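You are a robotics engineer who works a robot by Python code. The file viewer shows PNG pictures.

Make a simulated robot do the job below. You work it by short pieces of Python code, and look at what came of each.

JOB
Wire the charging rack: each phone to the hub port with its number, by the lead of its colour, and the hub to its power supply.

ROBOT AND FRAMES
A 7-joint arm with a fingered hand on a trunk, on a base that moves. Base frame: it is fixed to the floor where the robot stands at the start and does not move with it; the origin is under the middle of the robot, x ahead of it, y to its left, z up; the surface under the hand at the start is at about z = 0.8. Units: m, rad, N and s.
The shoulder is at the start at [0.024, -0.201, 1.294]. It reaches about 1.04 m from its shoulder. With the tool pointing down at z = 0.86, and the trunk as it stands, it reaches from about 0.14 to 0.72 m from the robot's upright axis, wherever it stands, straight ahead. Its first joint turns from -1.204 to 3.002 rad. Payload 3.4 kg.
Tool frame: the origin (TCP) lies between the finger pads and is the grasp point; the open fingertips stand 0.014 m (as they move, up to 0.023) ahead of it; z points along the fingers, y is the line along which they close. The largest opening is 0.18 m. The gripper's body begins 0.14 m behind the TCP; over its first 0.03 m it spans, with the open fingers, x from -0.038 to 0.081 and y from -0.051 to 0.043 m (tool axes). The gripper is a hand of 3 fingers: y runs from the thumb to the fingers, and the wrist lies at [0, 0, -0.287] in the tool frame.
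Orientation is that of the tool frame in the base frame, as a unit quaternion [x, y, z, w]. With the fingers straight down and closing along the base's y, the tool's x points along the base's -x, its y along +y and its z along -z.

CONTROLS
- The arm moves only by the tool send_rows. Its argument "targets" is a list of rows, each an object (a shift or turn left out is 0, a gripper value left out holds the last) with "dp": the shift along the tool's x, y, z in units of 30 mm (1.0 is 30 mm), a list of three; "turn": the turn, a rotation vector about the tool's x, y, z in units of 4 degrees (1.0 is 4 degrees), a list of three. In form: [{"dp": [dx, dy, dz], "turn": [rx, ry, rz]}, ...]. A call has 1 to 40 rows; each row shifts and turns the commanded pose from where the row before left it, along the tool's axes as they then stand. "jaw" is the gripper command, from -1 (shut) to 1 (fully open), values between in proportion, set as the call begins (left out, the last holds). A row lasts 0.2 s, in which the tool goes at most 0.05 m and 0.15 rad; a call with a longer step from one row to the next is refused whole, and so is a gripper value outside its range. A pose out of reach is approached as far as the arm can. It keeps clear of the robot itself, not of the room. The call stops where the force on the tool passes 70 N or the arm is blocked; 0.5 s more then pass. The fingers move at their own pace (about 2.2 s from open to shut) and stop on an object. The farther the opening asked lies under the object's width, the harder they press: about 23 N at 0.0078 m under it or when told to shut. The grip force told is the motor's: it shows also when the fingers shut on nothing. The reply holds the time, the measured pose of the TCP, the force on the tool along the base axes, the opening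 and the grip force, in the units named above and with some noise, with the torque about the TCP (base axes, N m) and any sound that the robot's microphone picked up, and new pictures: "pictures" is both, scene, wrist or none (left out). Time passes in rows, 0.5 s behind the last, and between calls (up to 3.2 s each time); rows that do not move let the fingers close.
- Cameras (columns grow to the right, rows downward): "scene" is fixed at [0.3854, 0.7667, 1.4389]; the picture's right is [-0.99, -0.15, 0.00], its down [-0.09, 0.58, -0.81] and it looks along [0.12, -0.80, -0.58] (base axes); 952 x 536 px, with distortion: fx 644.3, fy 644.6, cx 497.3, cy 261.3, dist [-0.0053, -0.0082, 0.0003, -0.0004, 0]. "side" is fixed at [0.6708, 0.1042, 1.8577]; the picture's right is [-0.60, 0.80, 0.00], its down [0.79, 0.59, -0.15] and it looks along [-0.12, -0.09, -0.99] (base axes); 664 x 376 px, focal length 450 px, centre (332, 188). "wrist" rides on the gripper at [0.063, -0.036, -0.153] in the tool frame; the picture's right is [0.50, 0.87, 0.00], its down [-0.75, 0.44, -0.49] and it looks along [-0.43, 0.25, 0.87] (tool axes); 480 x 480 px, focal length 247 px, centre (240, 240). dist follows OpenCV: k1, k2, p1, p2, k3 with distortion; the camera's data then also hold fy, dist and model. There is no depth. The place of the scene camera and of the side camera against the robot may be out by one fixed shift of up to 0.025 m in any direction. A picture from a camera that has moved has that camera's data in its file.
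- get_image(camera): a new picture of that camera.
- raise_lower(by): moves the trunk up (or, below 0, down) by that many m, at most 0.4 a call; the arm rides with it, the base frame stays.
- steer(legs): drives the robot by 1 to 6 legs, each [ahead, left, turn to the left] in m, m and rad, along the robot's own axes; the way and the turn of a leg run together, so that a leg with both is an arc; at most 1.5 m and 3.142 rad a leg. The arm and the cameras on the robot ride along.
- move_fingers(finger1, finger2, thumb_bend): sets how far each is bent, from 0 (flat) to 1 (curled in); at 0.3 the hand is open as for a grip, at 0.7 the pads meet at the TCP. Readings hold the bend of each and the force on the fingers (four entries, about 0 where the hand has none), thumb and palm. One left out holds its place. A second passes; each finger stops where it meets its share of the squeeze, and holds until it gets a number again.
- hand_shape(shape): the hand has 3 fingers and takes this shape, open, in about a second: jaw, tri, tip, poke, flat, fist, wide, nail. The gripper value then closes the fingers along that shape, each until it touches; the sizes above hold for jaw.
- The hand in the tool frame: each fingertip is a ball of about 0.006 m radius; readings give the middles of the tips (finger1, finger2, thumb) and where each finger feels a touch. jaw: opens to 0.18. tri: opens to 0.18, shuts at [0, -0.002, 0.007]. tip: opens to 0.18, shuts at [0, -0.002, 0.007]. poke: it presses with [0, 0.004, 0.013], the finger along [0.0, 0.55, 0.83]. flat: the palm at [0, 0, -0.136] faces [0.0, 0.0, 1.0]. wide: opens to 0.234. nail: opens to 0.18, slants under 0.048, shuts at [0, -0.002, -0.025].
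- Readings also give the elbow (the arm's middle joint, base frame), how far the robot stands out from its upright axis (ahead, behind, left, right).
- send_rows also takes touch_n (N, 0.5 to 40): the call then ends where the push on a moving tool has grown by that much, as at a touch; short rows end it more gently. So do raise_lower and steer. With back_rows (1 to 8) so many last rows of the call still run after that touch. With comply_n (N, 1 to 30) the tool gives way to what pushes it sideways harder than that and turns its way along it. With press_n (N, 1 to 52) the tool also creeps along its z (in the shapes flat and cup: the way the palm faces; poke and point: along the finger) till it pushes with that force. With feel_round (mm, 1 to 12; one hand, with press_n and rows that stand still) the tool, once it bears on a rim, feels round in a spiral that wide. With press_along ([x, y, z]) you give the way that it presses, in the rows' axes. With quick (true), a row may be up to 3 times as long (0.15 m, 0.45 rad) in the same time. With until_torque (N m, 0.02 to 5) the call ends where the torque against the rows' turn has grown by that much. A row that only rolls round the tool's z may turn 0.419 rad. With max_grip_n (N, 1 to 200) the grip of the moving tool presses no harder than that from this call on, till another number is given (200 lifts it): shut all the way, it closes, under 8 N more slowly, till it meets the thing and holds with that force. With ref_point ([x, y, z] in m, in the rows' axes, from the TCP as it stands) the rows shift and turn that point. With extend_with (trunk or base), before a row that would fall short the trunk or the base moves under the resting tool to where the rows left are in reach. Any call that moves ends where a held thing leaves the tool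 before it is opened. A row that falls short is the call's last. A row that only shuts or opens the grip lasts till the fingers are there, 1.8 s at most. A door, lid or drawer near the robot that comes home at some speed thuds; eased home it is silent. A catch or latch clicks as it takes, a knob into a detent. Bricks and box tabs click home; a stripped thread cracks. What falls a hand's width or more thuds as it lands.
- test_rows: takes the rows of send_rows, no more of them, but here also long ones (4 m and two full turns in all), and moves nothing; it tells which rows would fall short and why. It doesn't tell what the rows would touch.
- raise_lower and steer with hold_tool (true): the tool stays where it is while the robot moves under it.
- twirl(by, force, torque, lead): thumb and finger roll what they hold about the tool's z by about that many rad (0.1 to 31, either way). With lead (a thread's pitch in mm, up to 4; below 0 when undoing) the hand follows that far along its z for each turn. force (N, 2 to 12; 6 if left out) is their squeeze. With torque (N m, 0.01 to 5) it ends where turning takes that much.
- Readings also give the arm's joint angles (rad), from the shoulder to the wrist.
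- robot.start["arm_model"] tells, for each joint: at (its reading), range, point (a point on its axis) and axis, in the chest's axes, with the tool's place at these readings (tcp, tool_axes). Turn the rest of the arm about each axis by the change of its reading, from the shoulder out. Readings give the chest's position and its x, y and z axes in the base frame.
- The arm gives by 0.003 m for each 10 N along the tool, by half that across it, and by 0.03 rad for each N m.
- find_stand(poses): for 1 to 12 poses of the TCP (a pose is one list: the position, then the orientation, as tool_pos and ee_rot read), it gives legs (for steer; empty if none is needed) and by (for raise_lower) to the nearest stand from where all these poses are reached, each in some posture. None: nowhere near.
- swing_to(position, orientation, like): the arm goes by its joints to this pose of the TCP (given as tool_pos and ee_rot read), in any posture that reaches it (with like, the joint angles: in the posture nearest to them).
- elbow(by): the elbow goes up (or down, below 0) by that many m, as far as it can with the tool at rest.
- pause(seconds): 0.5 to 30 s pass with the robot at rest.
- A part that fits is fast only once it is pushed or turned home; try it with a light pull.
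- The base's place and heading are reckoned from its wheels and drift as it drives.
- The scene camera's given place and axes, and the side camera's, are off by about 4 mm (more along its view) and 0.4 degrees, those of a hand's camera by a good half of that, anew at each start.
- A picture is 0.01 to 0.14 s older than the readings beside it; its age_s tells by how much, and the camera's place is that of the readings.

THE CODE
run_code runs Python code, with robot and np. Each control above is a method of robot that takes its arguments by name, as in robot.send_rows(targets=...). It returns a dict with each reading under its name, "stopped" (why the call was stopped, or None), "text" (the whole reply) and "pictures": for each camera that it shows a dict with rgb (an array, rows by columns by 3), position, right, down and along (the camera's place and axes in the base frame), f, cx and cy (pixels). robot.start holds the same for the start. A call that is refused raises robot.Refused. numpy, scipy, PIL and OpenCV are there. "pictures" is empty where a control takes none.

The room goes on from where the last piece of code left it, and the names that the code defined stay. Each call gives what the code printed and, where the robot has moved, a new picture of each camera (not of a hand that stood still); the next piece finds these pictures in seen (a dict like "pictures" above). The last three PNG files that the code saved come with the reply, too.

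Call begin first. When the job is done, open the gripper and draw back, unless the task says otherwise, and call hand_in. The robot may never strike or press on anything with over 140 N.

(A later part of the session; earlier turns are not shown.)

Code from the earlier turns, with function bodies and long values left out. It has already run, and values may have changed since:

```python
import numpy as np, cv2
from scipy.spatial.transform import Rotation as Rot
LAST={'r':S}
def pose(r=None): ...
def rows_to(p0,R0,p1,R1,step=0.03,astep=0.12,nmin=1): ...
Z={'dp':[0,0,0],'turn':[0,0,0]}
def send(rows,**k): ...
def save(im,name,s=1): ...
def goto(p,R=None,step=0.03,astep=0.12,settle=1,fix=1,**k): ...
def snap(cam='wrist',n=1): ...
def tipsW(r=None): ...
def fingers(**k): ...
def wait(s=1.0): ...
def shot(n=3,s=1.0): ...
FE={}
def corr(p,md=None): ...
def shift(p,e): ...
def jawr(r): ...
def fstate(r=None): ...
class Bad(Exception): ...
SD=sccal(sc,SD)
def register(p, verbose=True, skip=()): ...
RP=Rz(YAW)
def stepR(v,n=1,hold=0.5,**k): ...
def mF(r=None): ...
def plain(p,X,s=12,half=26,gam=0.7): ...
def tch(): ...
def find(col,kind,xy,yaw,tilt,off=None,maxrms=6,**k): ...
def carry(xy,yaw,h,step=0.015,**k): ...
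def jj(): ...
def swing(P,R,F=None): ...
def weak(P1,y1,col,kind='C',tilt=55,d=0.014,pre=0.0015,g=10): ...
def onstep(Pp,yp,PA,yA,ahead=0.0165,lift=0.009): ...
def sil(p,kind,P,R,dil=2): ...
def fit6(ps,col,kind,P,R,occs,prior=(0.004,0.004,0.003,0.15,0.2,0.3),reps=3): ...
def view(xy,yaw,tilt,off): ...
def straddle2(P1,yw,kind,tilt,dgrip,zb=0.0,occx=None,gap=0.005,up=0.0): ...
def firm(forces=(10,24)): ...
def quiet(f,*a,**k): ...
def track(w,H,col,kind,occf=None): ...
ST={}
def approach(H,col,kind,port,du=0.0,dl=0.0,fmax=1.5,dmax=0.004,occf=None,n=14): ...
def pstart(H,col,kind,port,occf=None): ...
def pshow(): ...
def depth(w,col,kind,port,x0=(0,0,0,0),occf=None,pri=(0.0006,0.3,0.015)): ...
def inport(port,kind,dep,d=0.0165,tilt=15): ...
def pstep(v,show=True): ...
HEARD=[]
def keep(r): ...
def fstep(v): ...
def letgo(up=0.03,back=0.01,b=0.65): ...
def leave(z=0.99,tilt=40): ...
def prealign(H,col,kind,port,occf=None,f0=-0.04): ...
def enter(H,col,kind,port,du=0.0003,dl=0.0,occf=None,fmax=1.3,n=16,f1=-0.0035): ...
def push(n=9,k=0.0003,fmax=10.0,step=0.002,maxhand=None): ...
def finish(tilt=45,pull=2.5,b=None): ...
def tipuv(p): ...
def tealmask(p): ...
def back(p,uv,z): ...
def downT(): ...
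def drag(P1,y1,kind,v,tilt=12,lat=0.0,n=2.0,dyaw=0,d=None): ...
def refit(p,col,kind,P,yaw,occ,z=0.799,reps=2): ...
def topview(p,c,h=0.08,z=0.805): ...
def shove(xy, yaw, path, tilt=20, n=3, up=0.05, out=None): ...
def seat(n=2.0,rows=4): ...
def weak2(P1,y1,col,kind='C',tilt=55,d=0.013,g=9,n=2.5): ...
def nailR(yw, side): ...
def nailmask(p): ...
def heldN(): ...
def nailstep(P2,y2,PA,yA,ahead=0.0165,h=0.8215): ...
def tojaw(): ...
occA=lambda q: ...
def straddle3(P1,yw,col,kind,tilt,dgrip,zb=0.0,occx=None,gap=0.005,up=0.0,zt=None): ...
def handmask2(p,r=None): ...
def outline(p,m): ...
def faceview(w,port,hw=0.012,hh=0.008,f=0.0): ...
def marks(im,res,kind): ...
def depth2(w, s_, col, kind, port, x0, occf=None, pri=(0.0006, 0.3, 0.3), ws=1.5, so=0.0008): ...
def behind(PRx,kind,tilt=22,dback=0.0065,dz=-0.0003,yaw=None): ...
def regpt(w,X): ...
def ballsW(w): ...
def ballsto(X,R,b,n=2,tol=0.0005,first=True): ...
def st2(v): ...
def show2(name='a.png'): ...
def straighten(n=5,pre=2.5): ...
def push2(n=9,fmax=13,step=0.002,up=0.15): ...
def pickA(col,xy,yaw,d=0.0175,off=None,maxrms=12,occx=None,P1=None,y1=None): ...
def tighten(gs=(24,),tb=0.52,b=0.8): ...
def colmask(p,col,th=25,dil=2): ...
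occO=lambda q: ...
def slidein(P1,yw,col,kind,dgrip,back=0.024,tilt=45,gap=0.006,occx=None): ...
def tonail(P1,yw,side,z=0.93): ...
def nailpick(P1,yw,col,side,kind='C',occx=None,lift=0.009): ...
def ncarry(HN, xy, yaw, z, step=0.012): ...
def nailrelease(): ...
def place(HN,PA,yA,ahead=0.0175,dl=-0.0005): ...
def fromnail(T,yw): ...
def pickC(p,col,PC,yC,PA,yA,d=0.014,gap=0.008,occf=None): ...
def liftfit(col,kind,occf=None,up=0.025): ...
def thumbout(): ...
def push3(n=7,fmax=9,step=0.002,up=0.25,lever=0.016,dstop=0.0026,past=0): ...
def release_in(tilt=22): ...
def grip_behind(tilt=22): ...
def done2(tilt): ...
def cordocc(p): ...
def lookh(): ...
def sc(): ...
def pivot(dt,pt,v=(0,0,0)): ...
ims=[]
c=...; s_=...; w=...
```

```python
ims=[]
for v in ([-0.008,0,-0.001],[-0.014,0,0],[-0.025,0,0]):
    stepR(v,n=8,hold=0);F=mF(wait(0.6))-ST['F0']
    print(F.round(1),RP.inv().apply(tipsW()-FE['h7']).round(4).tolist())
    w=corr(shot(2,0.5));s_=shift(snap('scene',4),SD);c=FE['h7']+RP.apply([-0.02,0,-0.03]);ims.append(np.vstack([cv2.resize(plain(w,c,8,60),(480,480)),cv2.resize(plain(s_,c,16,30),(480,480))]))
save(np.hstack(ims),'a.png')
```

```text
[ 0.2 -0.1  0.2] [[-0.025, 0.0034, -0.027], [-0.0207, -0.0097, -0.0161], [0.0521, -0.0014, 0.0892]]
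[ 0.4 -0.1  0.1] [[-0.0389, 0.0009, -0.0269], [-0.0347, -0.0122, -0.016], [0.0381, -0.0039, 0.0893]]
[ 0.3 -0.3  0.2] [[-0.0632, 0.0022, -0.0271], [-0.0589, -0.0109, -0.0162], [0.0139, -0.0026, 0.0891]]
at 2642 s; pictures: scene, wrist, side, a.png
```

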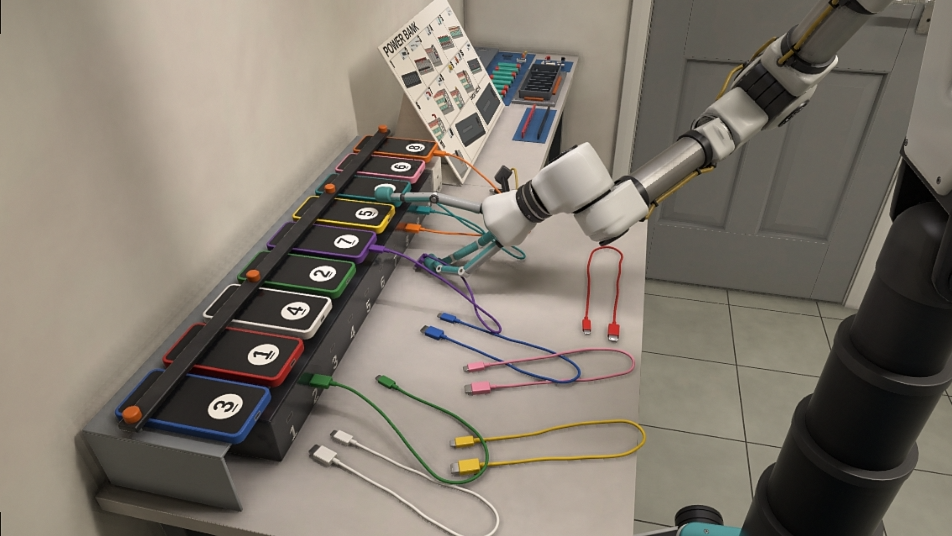

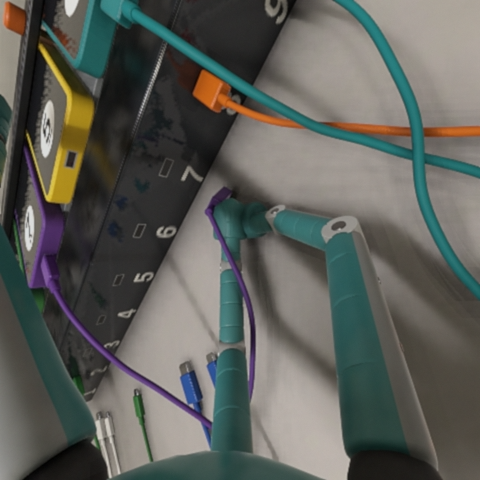

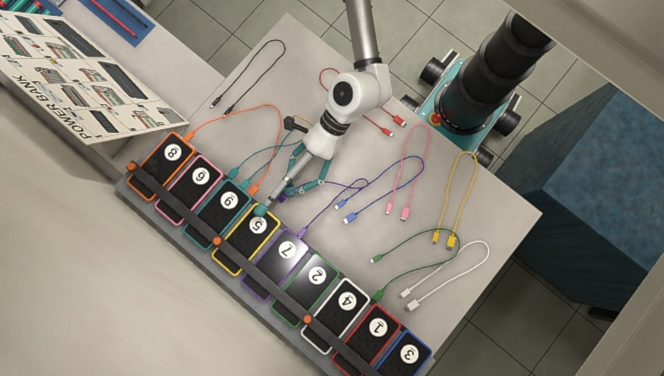

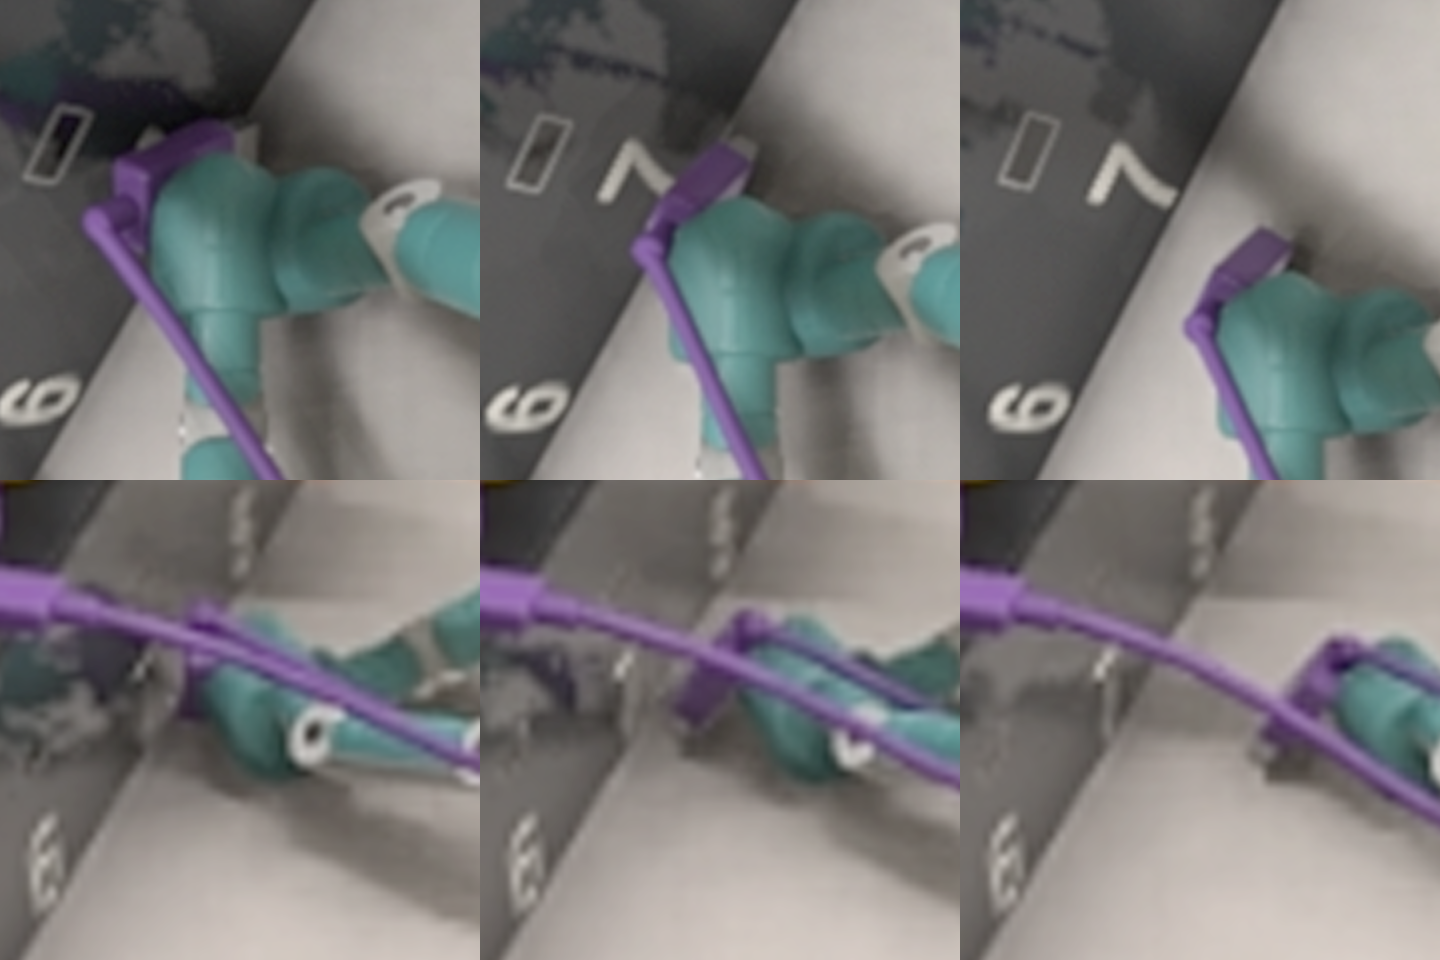

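```python
ims=[]
def lk(c):
    w=corr(shot(2,0.5));s_=shift(snap('scene',4),SD);ims.append(np.vstack([cv2.resize(plain(w,c,8,60),(480,480)),cv2.resize(plain(s_,c,16,30),(480,480))]))
stepR([-0.035,0,0.001],n=10,hold=0);c=tipsW()[:2].mean(0);lk(c)
fingers(finger1=0.70,finger2=0.70);fstate();lk(c)
fingers(finger1=0.63,finger2=0.63);fstate();lk(c)
save(np.hstack(ims),'a.png');print(tipsW())
```

```text
tips [[6.8, 2.8, 7.7], [-5.4, 3.4, 7.3], [-0.1, -136.4, -16.0]] f 0.0 0.0 0.0 g 0.0 w 0.1277 F [0.12, 0.0, 0.38] z 0.8154
tips [[23.3, 13.4, 7.4], [-23.3, 12.2, 7.2], [-0.1, -136.4, -16.0]] f 5.1 5.5 0.1 g 4.8 w 0.1387 F [0.32, 0.23, 4.58] z 0.821
[[ 0.5818 -0.091   0.8061]
 [ 0.5856 -0.0452  0.8066]
 [ 0.6613 -0.0721  0.9359]]
at 2648 s; pictures: scene, wrist, side, a.png
```

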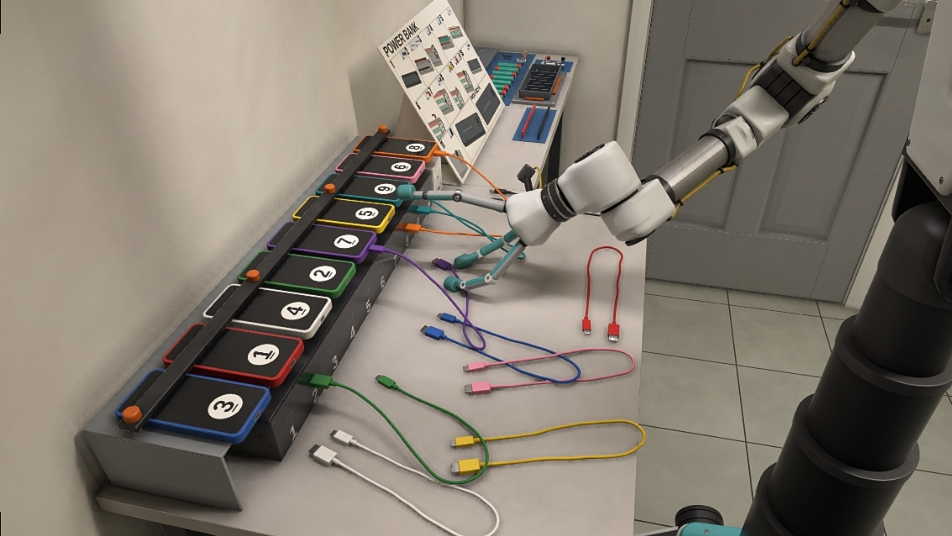

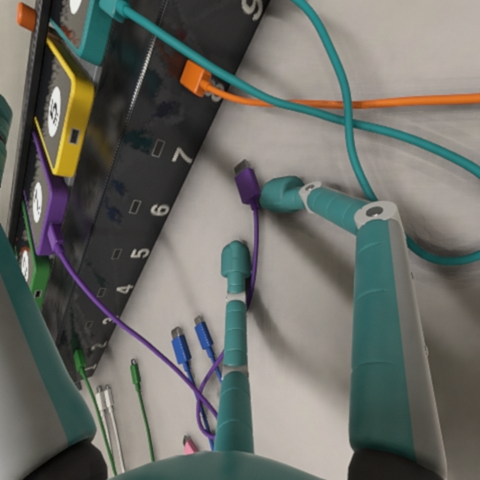

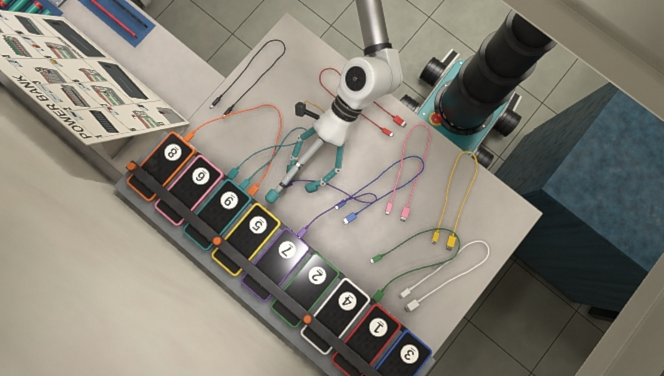

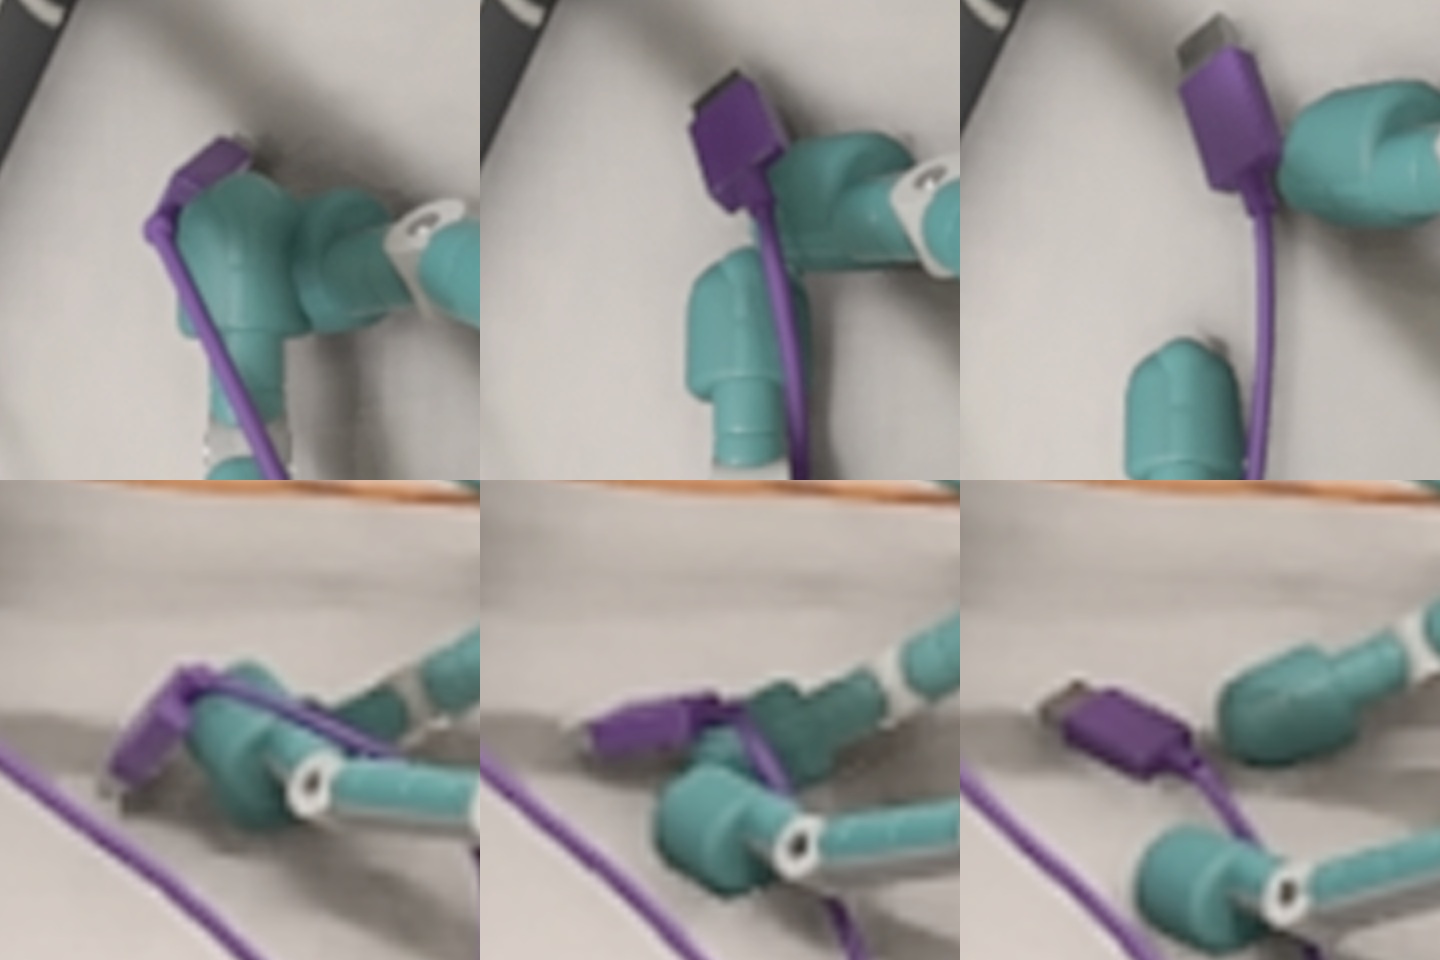

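```python
P,R=pose();goto(P+[0,0,0.02],R,fix=0,step=0.006);P,R=pose();goto(P+[-0.02,0,0.04],R,fix=0,step=0.012)
send([Z]*10,jaw=jawr(0.021),max_grip_n=30)
try:
    PA,yA=find('purple','A',(0.612,-0.087),-30,45,maxrms=12)
except Bad as e: print('BAD',e)
jj()
```

```text
STOPPED: stopped in row 5: the held thing left the tool; the commanded pose is now the measured one
located purple A [ 0.6165 -0.091   0.8025] -31.1 rms 4.1 hidden corners 0
q [0.25, 0.35, -0.87, 1.76, -0.36, -1.52, -1.74] elbow [0.15, -0.15, 1.02]
at 2657 s; pictures: scene, wrist, side, loc.png
```

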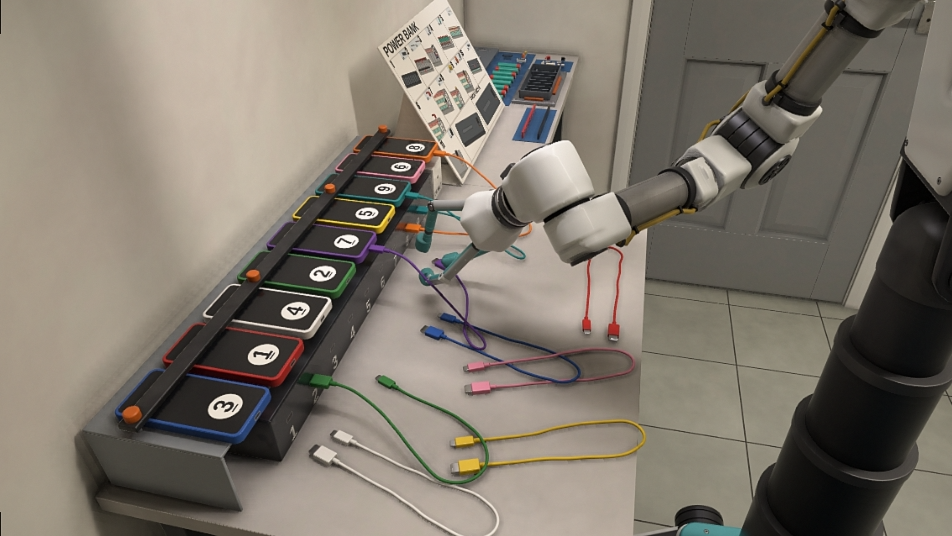

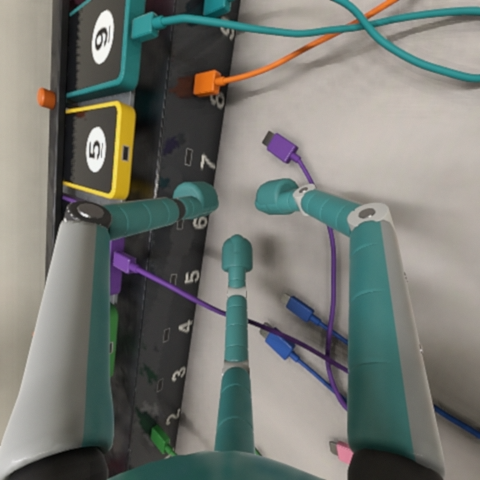

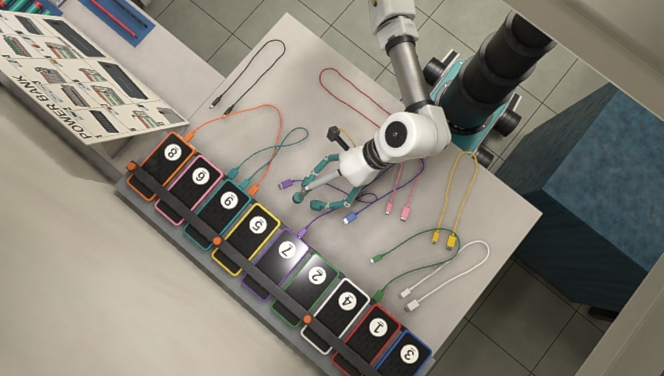

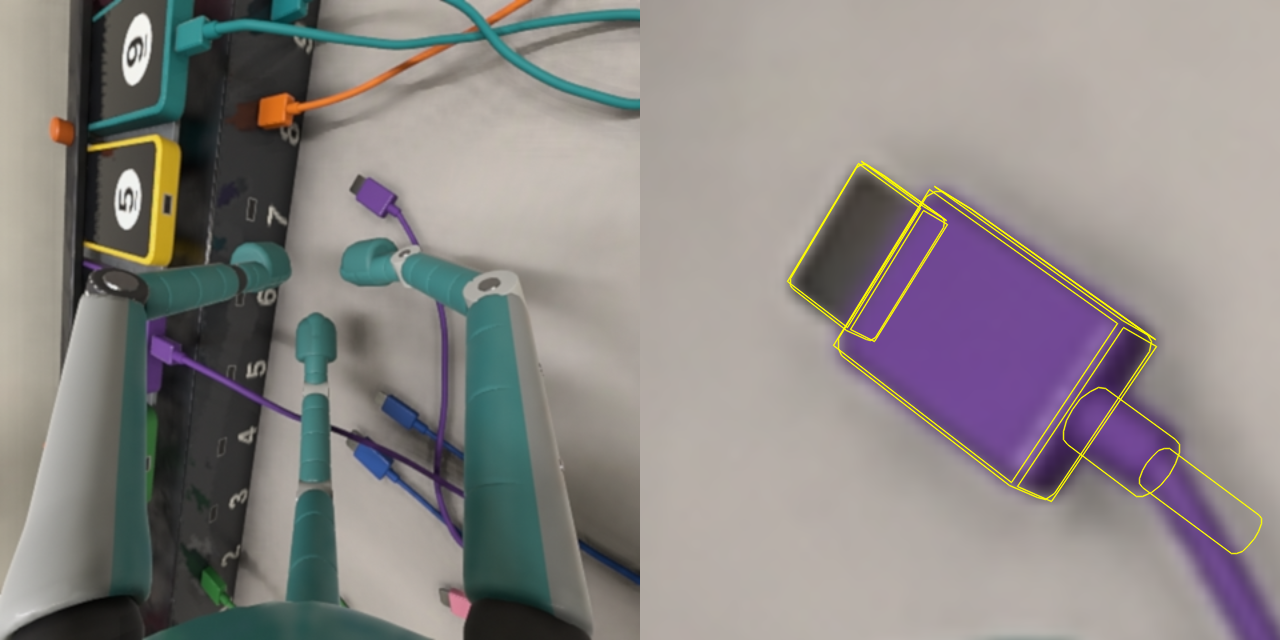

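```python
try:
    pickA('purple',None,None,P1=PA,y1=yA)
    H=liftfit('purple','A',None)
    carry((0.57,-0.07),-3,0.04);thumbout()
    H,w=prealign(H,'purple','A','h7')
except Bad as e: print('BAD',e)
```

```text
refit purple A [ 0.6155 -0.0915] -31.3 rms 5.2
recheck [ 1.5 -0.9  0. ] -0.2
down True [0.8091 0.8079 0.8268]
seat F [ 0.4 -0.1  1.3] tip z [0.8072 0.8074] [0.7, 0.9]
tips [[12.0, 5.5, 5.8], [-12.6, 6.1, 6.0], [-0.1, -44.9, 7.2]] f 2.7 2.7 0.0 g 2.4 w 0.0365 F [0.07, 0.39, -0.04] z 0.8172
   touch [[7.9, 5.4, 6.3], [-8.2, 5.8, 6.4]] below centre [0.4 0. ] tip z [0.8093 0.8086]
tips [[11.7, 2.0, 5.0], [-12.2, 2.9, 4.8], [0.9, -51.1, 7.2]] f 8.4 8.4 0.0 g 8.3 w 0.0393 F [0.06, -0.3, 0.22] z 0.8172
   touch [[7.9, 2.0, 4.8], [-7.5, 2.0, 5.0]] below centre [-0.1 -0.6] tip z [0.8123 0.8117]
reg ['h5', 'h6', 'h7', 'pyellow', 'Lteal'] shift mm [-0.5  1.5 -0.1] res px 0.11
in hand: d(f,l,u) mm [ 4.4 -0.3 -0.9] roll,pitch,yaw [-2.5  1.   0. ] +- [0.19 0.12 0.24] [1.3 0.6 0.4] rms 4.1
at [ 0.57 -0.07] -3 0.04 F [0.2, 0.5, 0.1] ff [8.4, 8.4]
q [0.17, 0.73, -0.84, 1.9, -0.11, -0.99, -1.96] elbow [0.12, -0.28, 1.08]
reg ['h5', 'h6', 'h7', 'pgreen', 'pyellow'] shift mm [ 0.9 -0.1 -0. ] res px 0.20
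in hand: d(f,l,u) mm [-0.1 -0.3 -0.3] roll,pitch,yaw [ 0.1  1.2 -0.5] +- [0.23 0.24 0.29] [1.7 0.8 0.6] rms 7.5
nose to h7 (f,l,u) mm [-39.03  -0.69   2.45] roll,pitch,yaw [ 0.1  1.1 -0.6]
aligned [-12.37  -0.15  -0.03]
reg ['h5', 'h6', 'h7', 'pgreen', 'pyellow'] shift mm [ 0.7 -0.4  0.5] res px 0.08
in hand: d(f,l,u) mm [0.4 0.6 0.1] roll,pitch,yaw [ 0.7 -1.4  0.1] +- [0.24 0.23 0.32] [1.7 0.9 0.7] rms 6.0
nose to h7 (f,l,u) mm [-11.95   0.35   0.34] roll,pitch,yaw [ 0.7 -1.3 -0.1]
at 2691 s; pictures: scene, wrist, side, a.png, b.png
```

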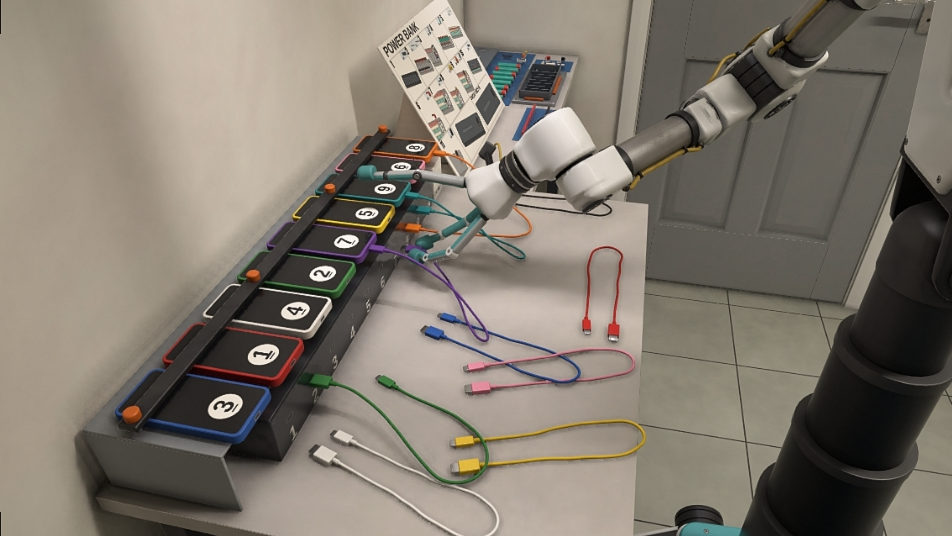

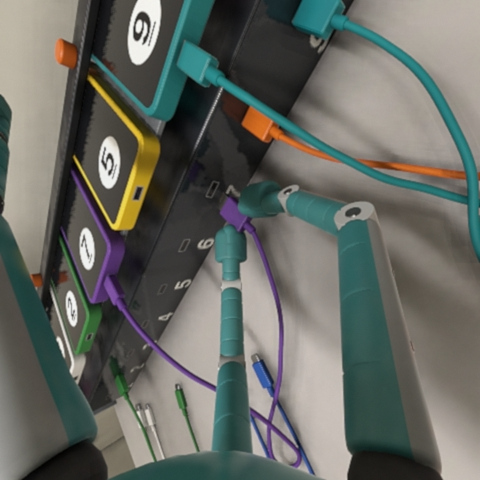

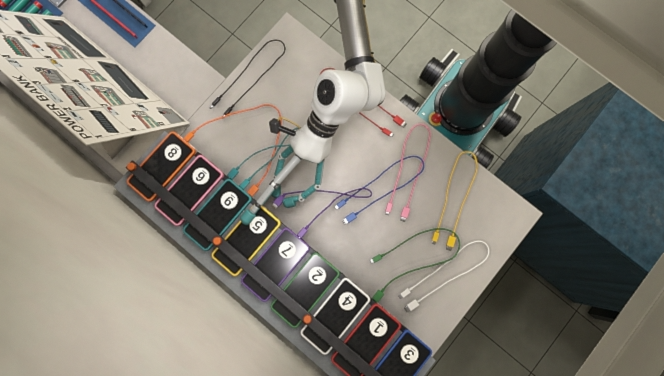

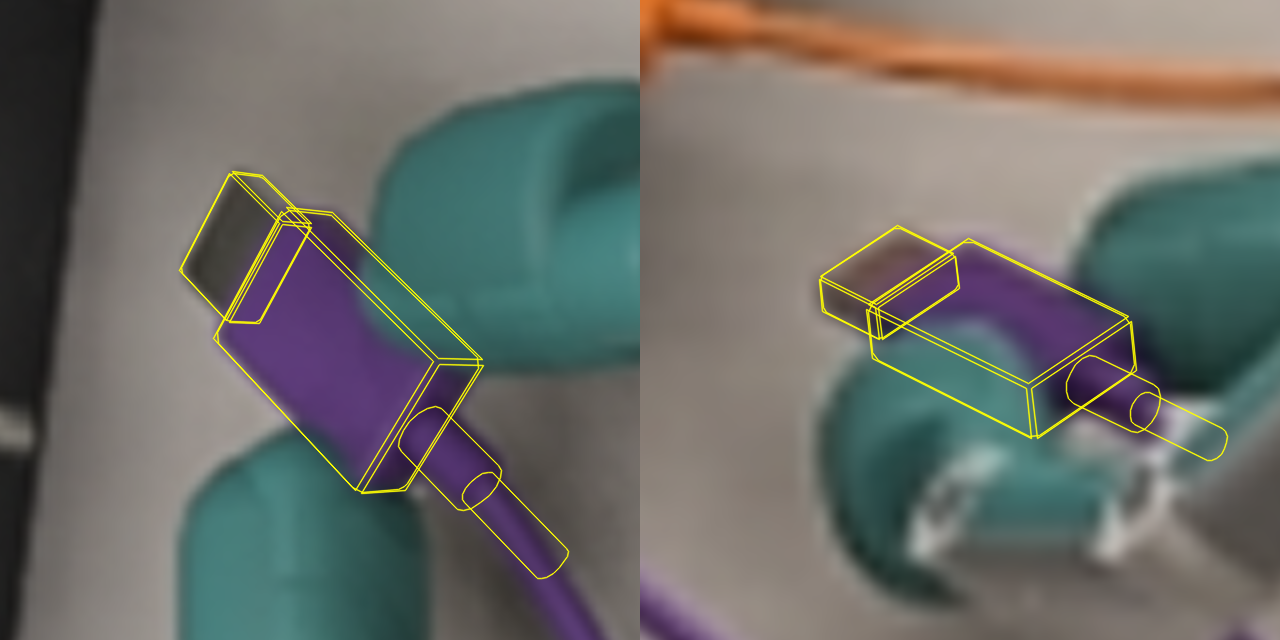

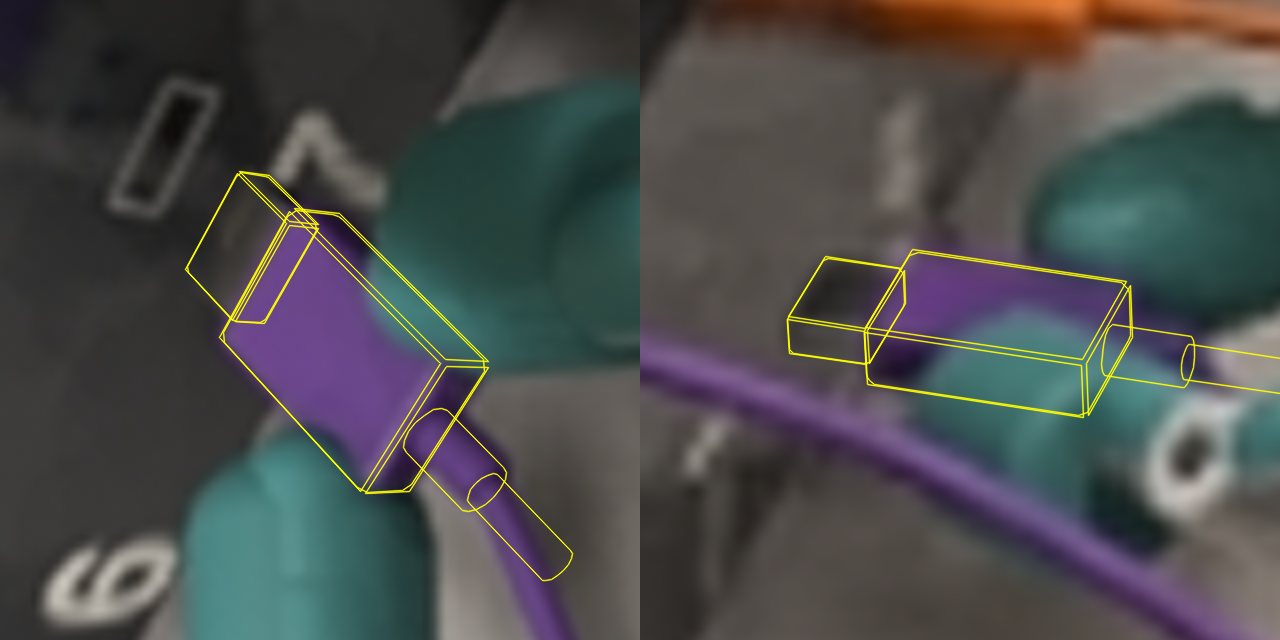

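```python
try:
    o0,x,F=enter(H,'purple','A','h7',du=0)
    o0,x,F=push(n=5,k=0.0003,fmax=5,step=0.0017)
    send([Z],max_grip_n=31);fingers(finger1=0.8,finger2=0.8);fingers(thumb_bend=0.0);fstate();tch()
    o0,x,F=pstep([0,0,0]);save(pshow(),'a.png')
except Bad as e: print('BAD',e)
```

```text
aligned [-3.41  0.04  0.31]
   [-2.7  0.2 -0. ] [0.  0.1 0.4]
   [-2.   0.2  0.6] [ 0.2 -0.1  0.1]
   [-0.8 -0.5  0.1] [0.  0.3 0.3]
   [-0.3 -0.6 -0.2] [-0.2  0.1  0.2]
   [-0.   0.3 -0.4] [-0.9 -0.7  0.5]
   [1.1 0.6 0.5] [-2.  -0.5  0.4]
hand [1.1 0.6 0.5] depth 0.9 side 0.1 pitch -0 yaw -1 rms 5 F [-1.6  0.   0.6] ff [9.0, 8.6]  
hand [ 2.1 -0.1  1.3] depth 1.7 side 0.1 pitch 0 yaw -0 rms 4 F [-3.   0.1  0.5] ff [9.0, 8.8]  
hand [3.5 0.3 1.2] depth 2.3 side 0.1 pitch 0 yaw -1 rms 4 F [-4.5 -0.2  0.9] ff [9.3, 9.1]  
hand [4.8 0.4 1.5] depth 2.9 side 0.1 pitch 0 yaw -1 rms 4 F [-5.3 -0.5  1. ] ff [9.5, 9.1]  
tips [[10.5, 2.1, 4.1], [-12.3, 2.2, 4.1], [0.3, -137.7, -15.5]] f 10.4 10.1 0.0 g 9.9 w 0.1268 F [-5.76, -0.11, 0.63] z 0.8485
   touch [[7.8, 1.6, 3.6], [-7.9, 1.5, 3.5]] below centre [-0.8 -0.7] tip z [0.8438 0.8445]
hand [4.9 0.4 1.5] depth 3.7 side 0.2 pitch 1 yaw -2 rms 5 F [-5.5 -0.2  1.1] ff [10.4, 10.2]
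at 2715 s; pictures: scene, wrist, side, a.png
```

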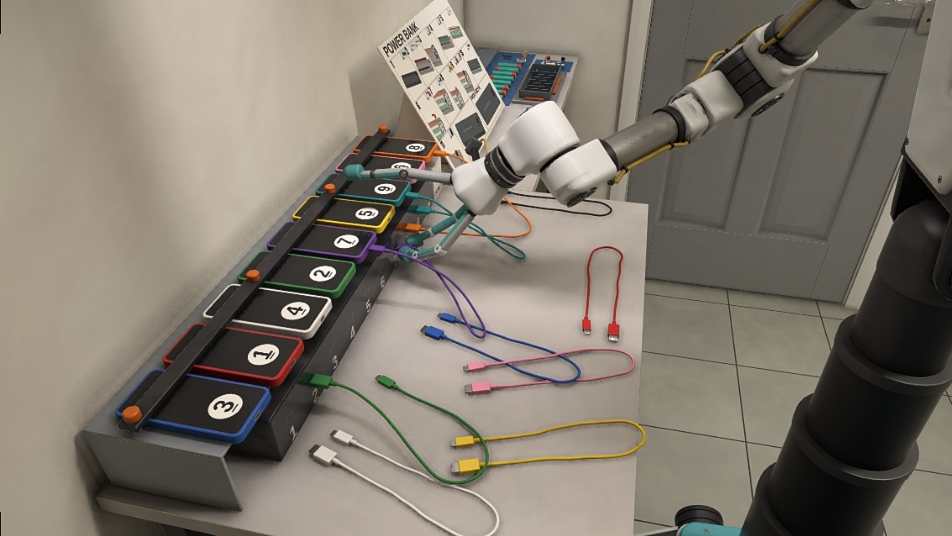

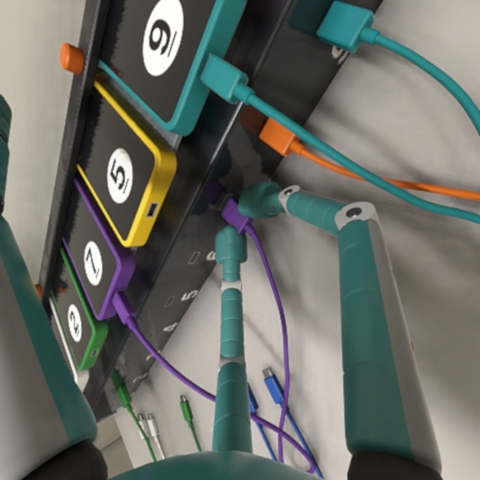

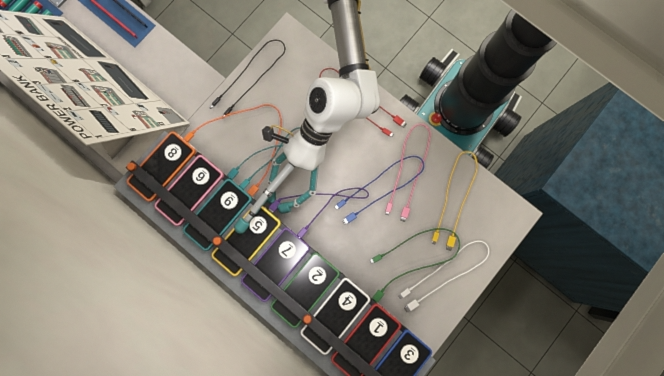

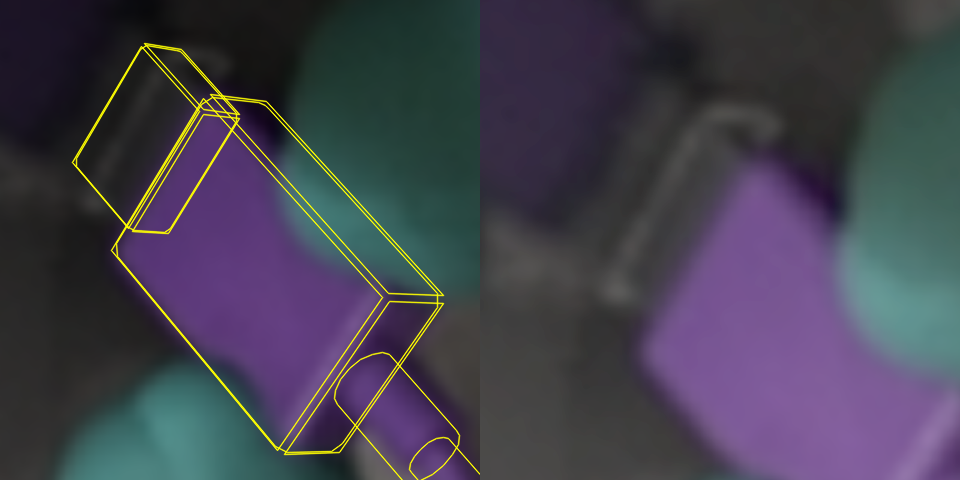

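```python
try:
    o0,x,F=push(n=5,k=0.00025,fmax=12,step=0.002);print(HEARD[ST['n0']:])
except Bad as e: print('BAD',e)
```

```text
hand [ 5.6 -0.2  2.2] depth 4.3 side 0.1 pitch 1 yaw -2 rms 5 F [-6.6 -0.4  1.3] ff [10.3, 10.2]  
hand [ 7.2 -0.   2.3] depth 5.2 side 0.2 pitch 2 yaw -1 rms 5 F [-8.2 -0.6  1.4] ff [10.8, 10.4]  
hand [8.1 0.2 1.3] depth 5.0 side 0.1 pitch 0 yaw -1 rms 4 F [-9.9 -0.9  1.6] ff [10.9, 10.7]  
hand [9.9 0.3 1.8] depth 5.3 side 0.1 pitch 1 yaw -1 rms 5 F [-10.1  -0.2   2.2] ff [10.6, 10.7]  
hand [13.2 -0.1  1.6] depth 7.4 side 0.1 pitch 1 yaw -0 rms 4 F [-8.3 -0.3  1.2] ff [9.9, 9.9]  
[]
at 2722 s; pictures: scene, wrist, side, a.png
```

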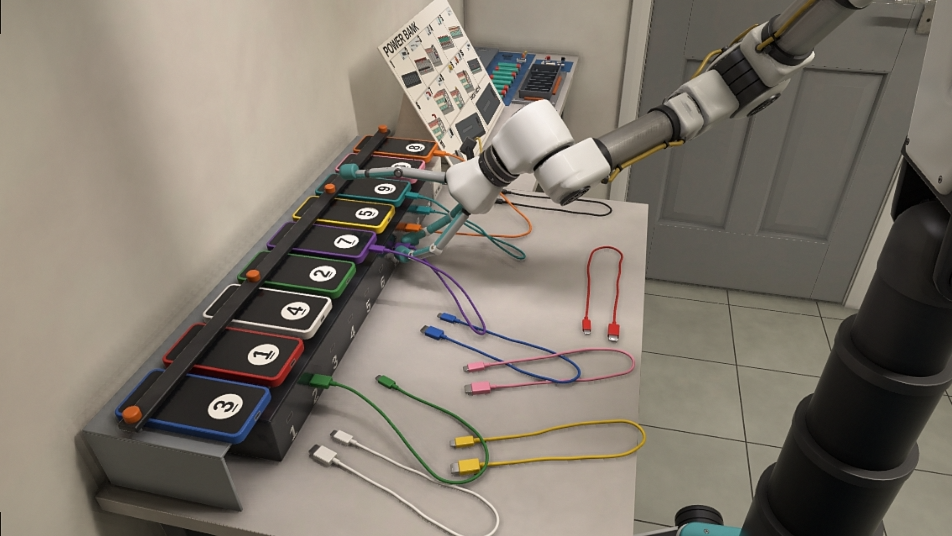

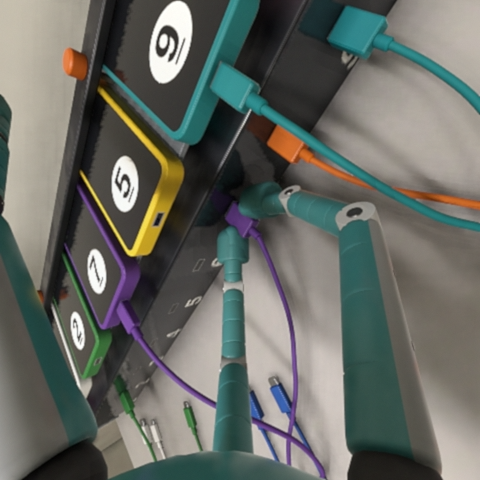

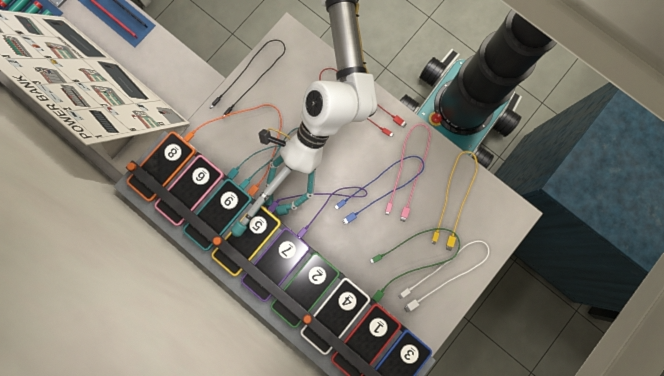

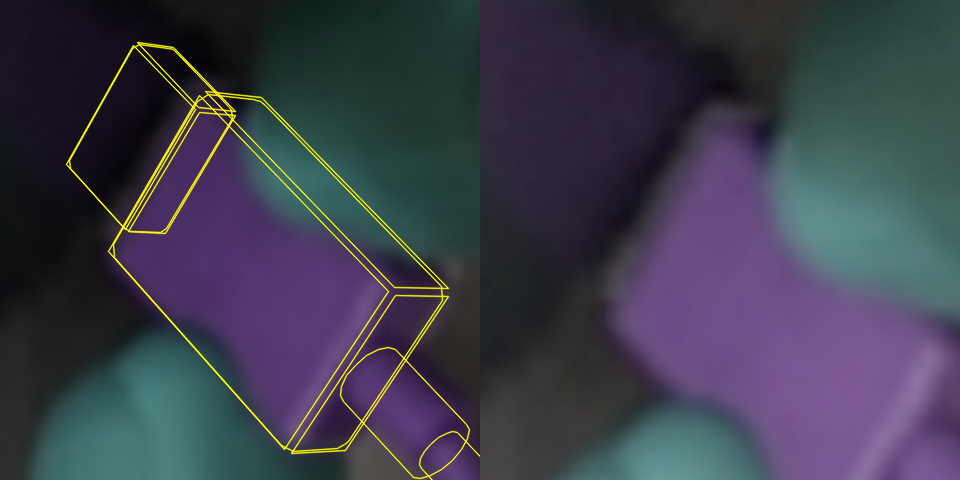

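```python
for i in range(3):
    o0,x,F=pstep([0.0017,0,0.0006])
    if x[0]>0.0088 or F[0]<-12: break
save(pshow(),'a.png');print(HEARD[ST['n0']:],LAST['r'].get('touch'))
```

```text
HEARD snap at 2722.3
hand [14.4  0.   2.1] depth 8.8 side 0.1 pitch 2 yaw -1 rms 5 F [-8.2 -0.7  1.4] ff [10.1, 9.9] {'heard': 'snap'} 
[(2722.3, 'snap')] [[0.0083, 0.0021, 0.0045], [-0.0083, 0.0028, 0.0034], None]
at 2723 s; pictures: scene, wrist, side, a.png
```

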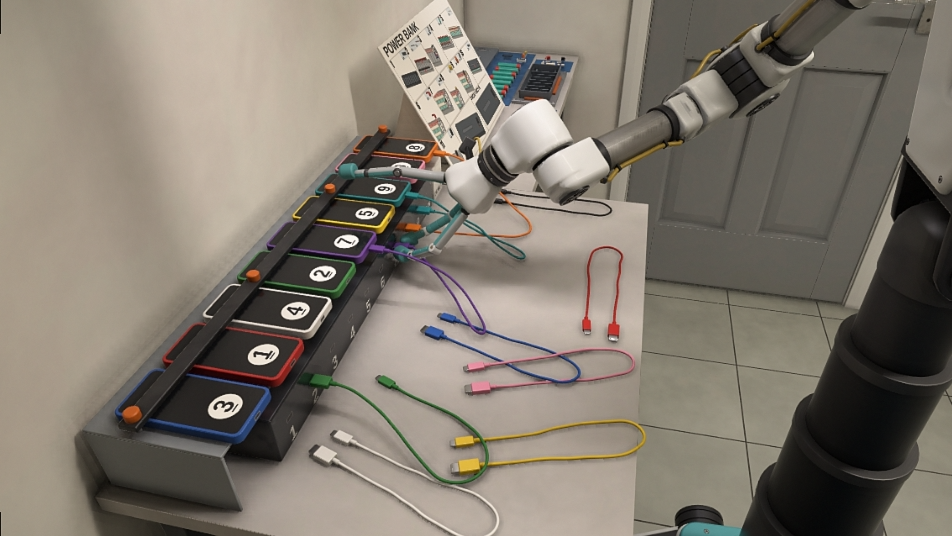

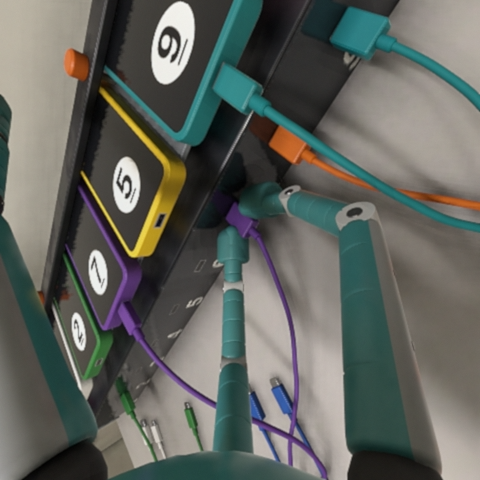

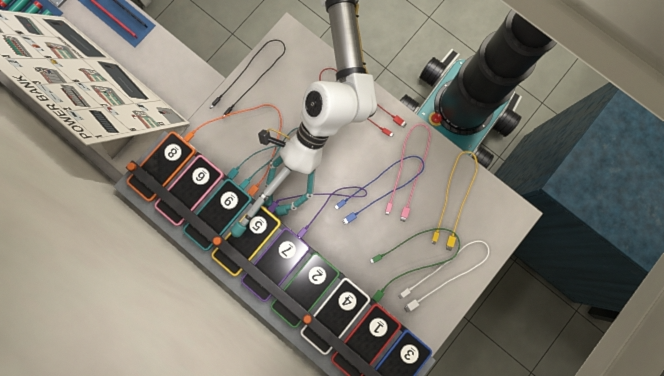

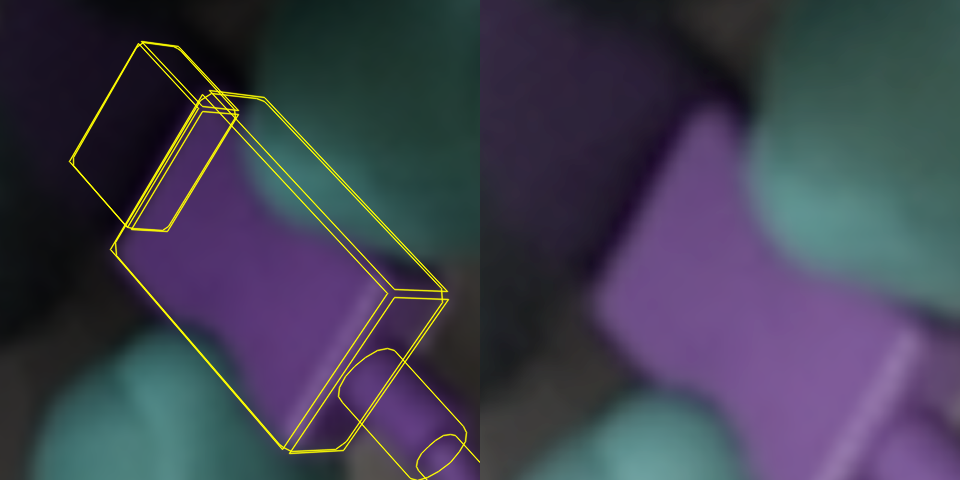

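```python
try:
    o0,x,F=pstep([0.0017,0,0.0006])
    if x[0]<0.009 and F[0]>-10: o0,x,F=pstep([0.0015,0,0.0005])
    done2(45);leave()
except Bad as e: print('BAD',e)
```

```text
hand [15.4  0.2  2.3] depth 9.1 side 0.1 pitch 2 yaw -2 rms 5 F [-10.1   0.1   1.3] ff [10.1, 10.6]  
  F [-4.5  0.2  0.7] [9.5, 9.3]
  F [-0.9  0.9 -0.5] [8.7, 9.9]
  F [-0.6  0.  -0.2] [9.4, 9.0]
  F [ 0.2  0.1 -0.3] [9.0, 9.1]
  F [ 2.   0.7 -1.1] [8.9, 9.2]
  F [ 2.5 -0.4 -0.5] [9.2, 8.8]
  F [ 0.1 -0.4 -0.4] [9.6, 9.1]
  F [-2.2  0.3  0.3] [9.5, 9.9]
  F [-4.8  0.1  0.2] [10.1, 10.4]
tips [[20.2, 11.1, 6.5], [-20.3, 11.4, 7.3], [0.3, -137.7, -15.5]] f 0.0 0.1 0.0 g 0.0 w 0.1369 F [-0.35, -0.03, 0.2] z 0.8474
balls [-42.    0.2  26.5] depth 9.2 side 0.1 pitch 0 yaw -1 F [ 0.3 -0.1  0.2] [0.0, 0.1]
['h2', 'porange', 'h8', 'pteal', 'h9', 'ppurple', 'h7'] {'pteal': 6.2, 'h9': 9.3, 'ppurple': np.float64(6.2), 'h7': np.float64(9.2)}
at 2749 s; pictures: scene, wrist, side, a.png
```

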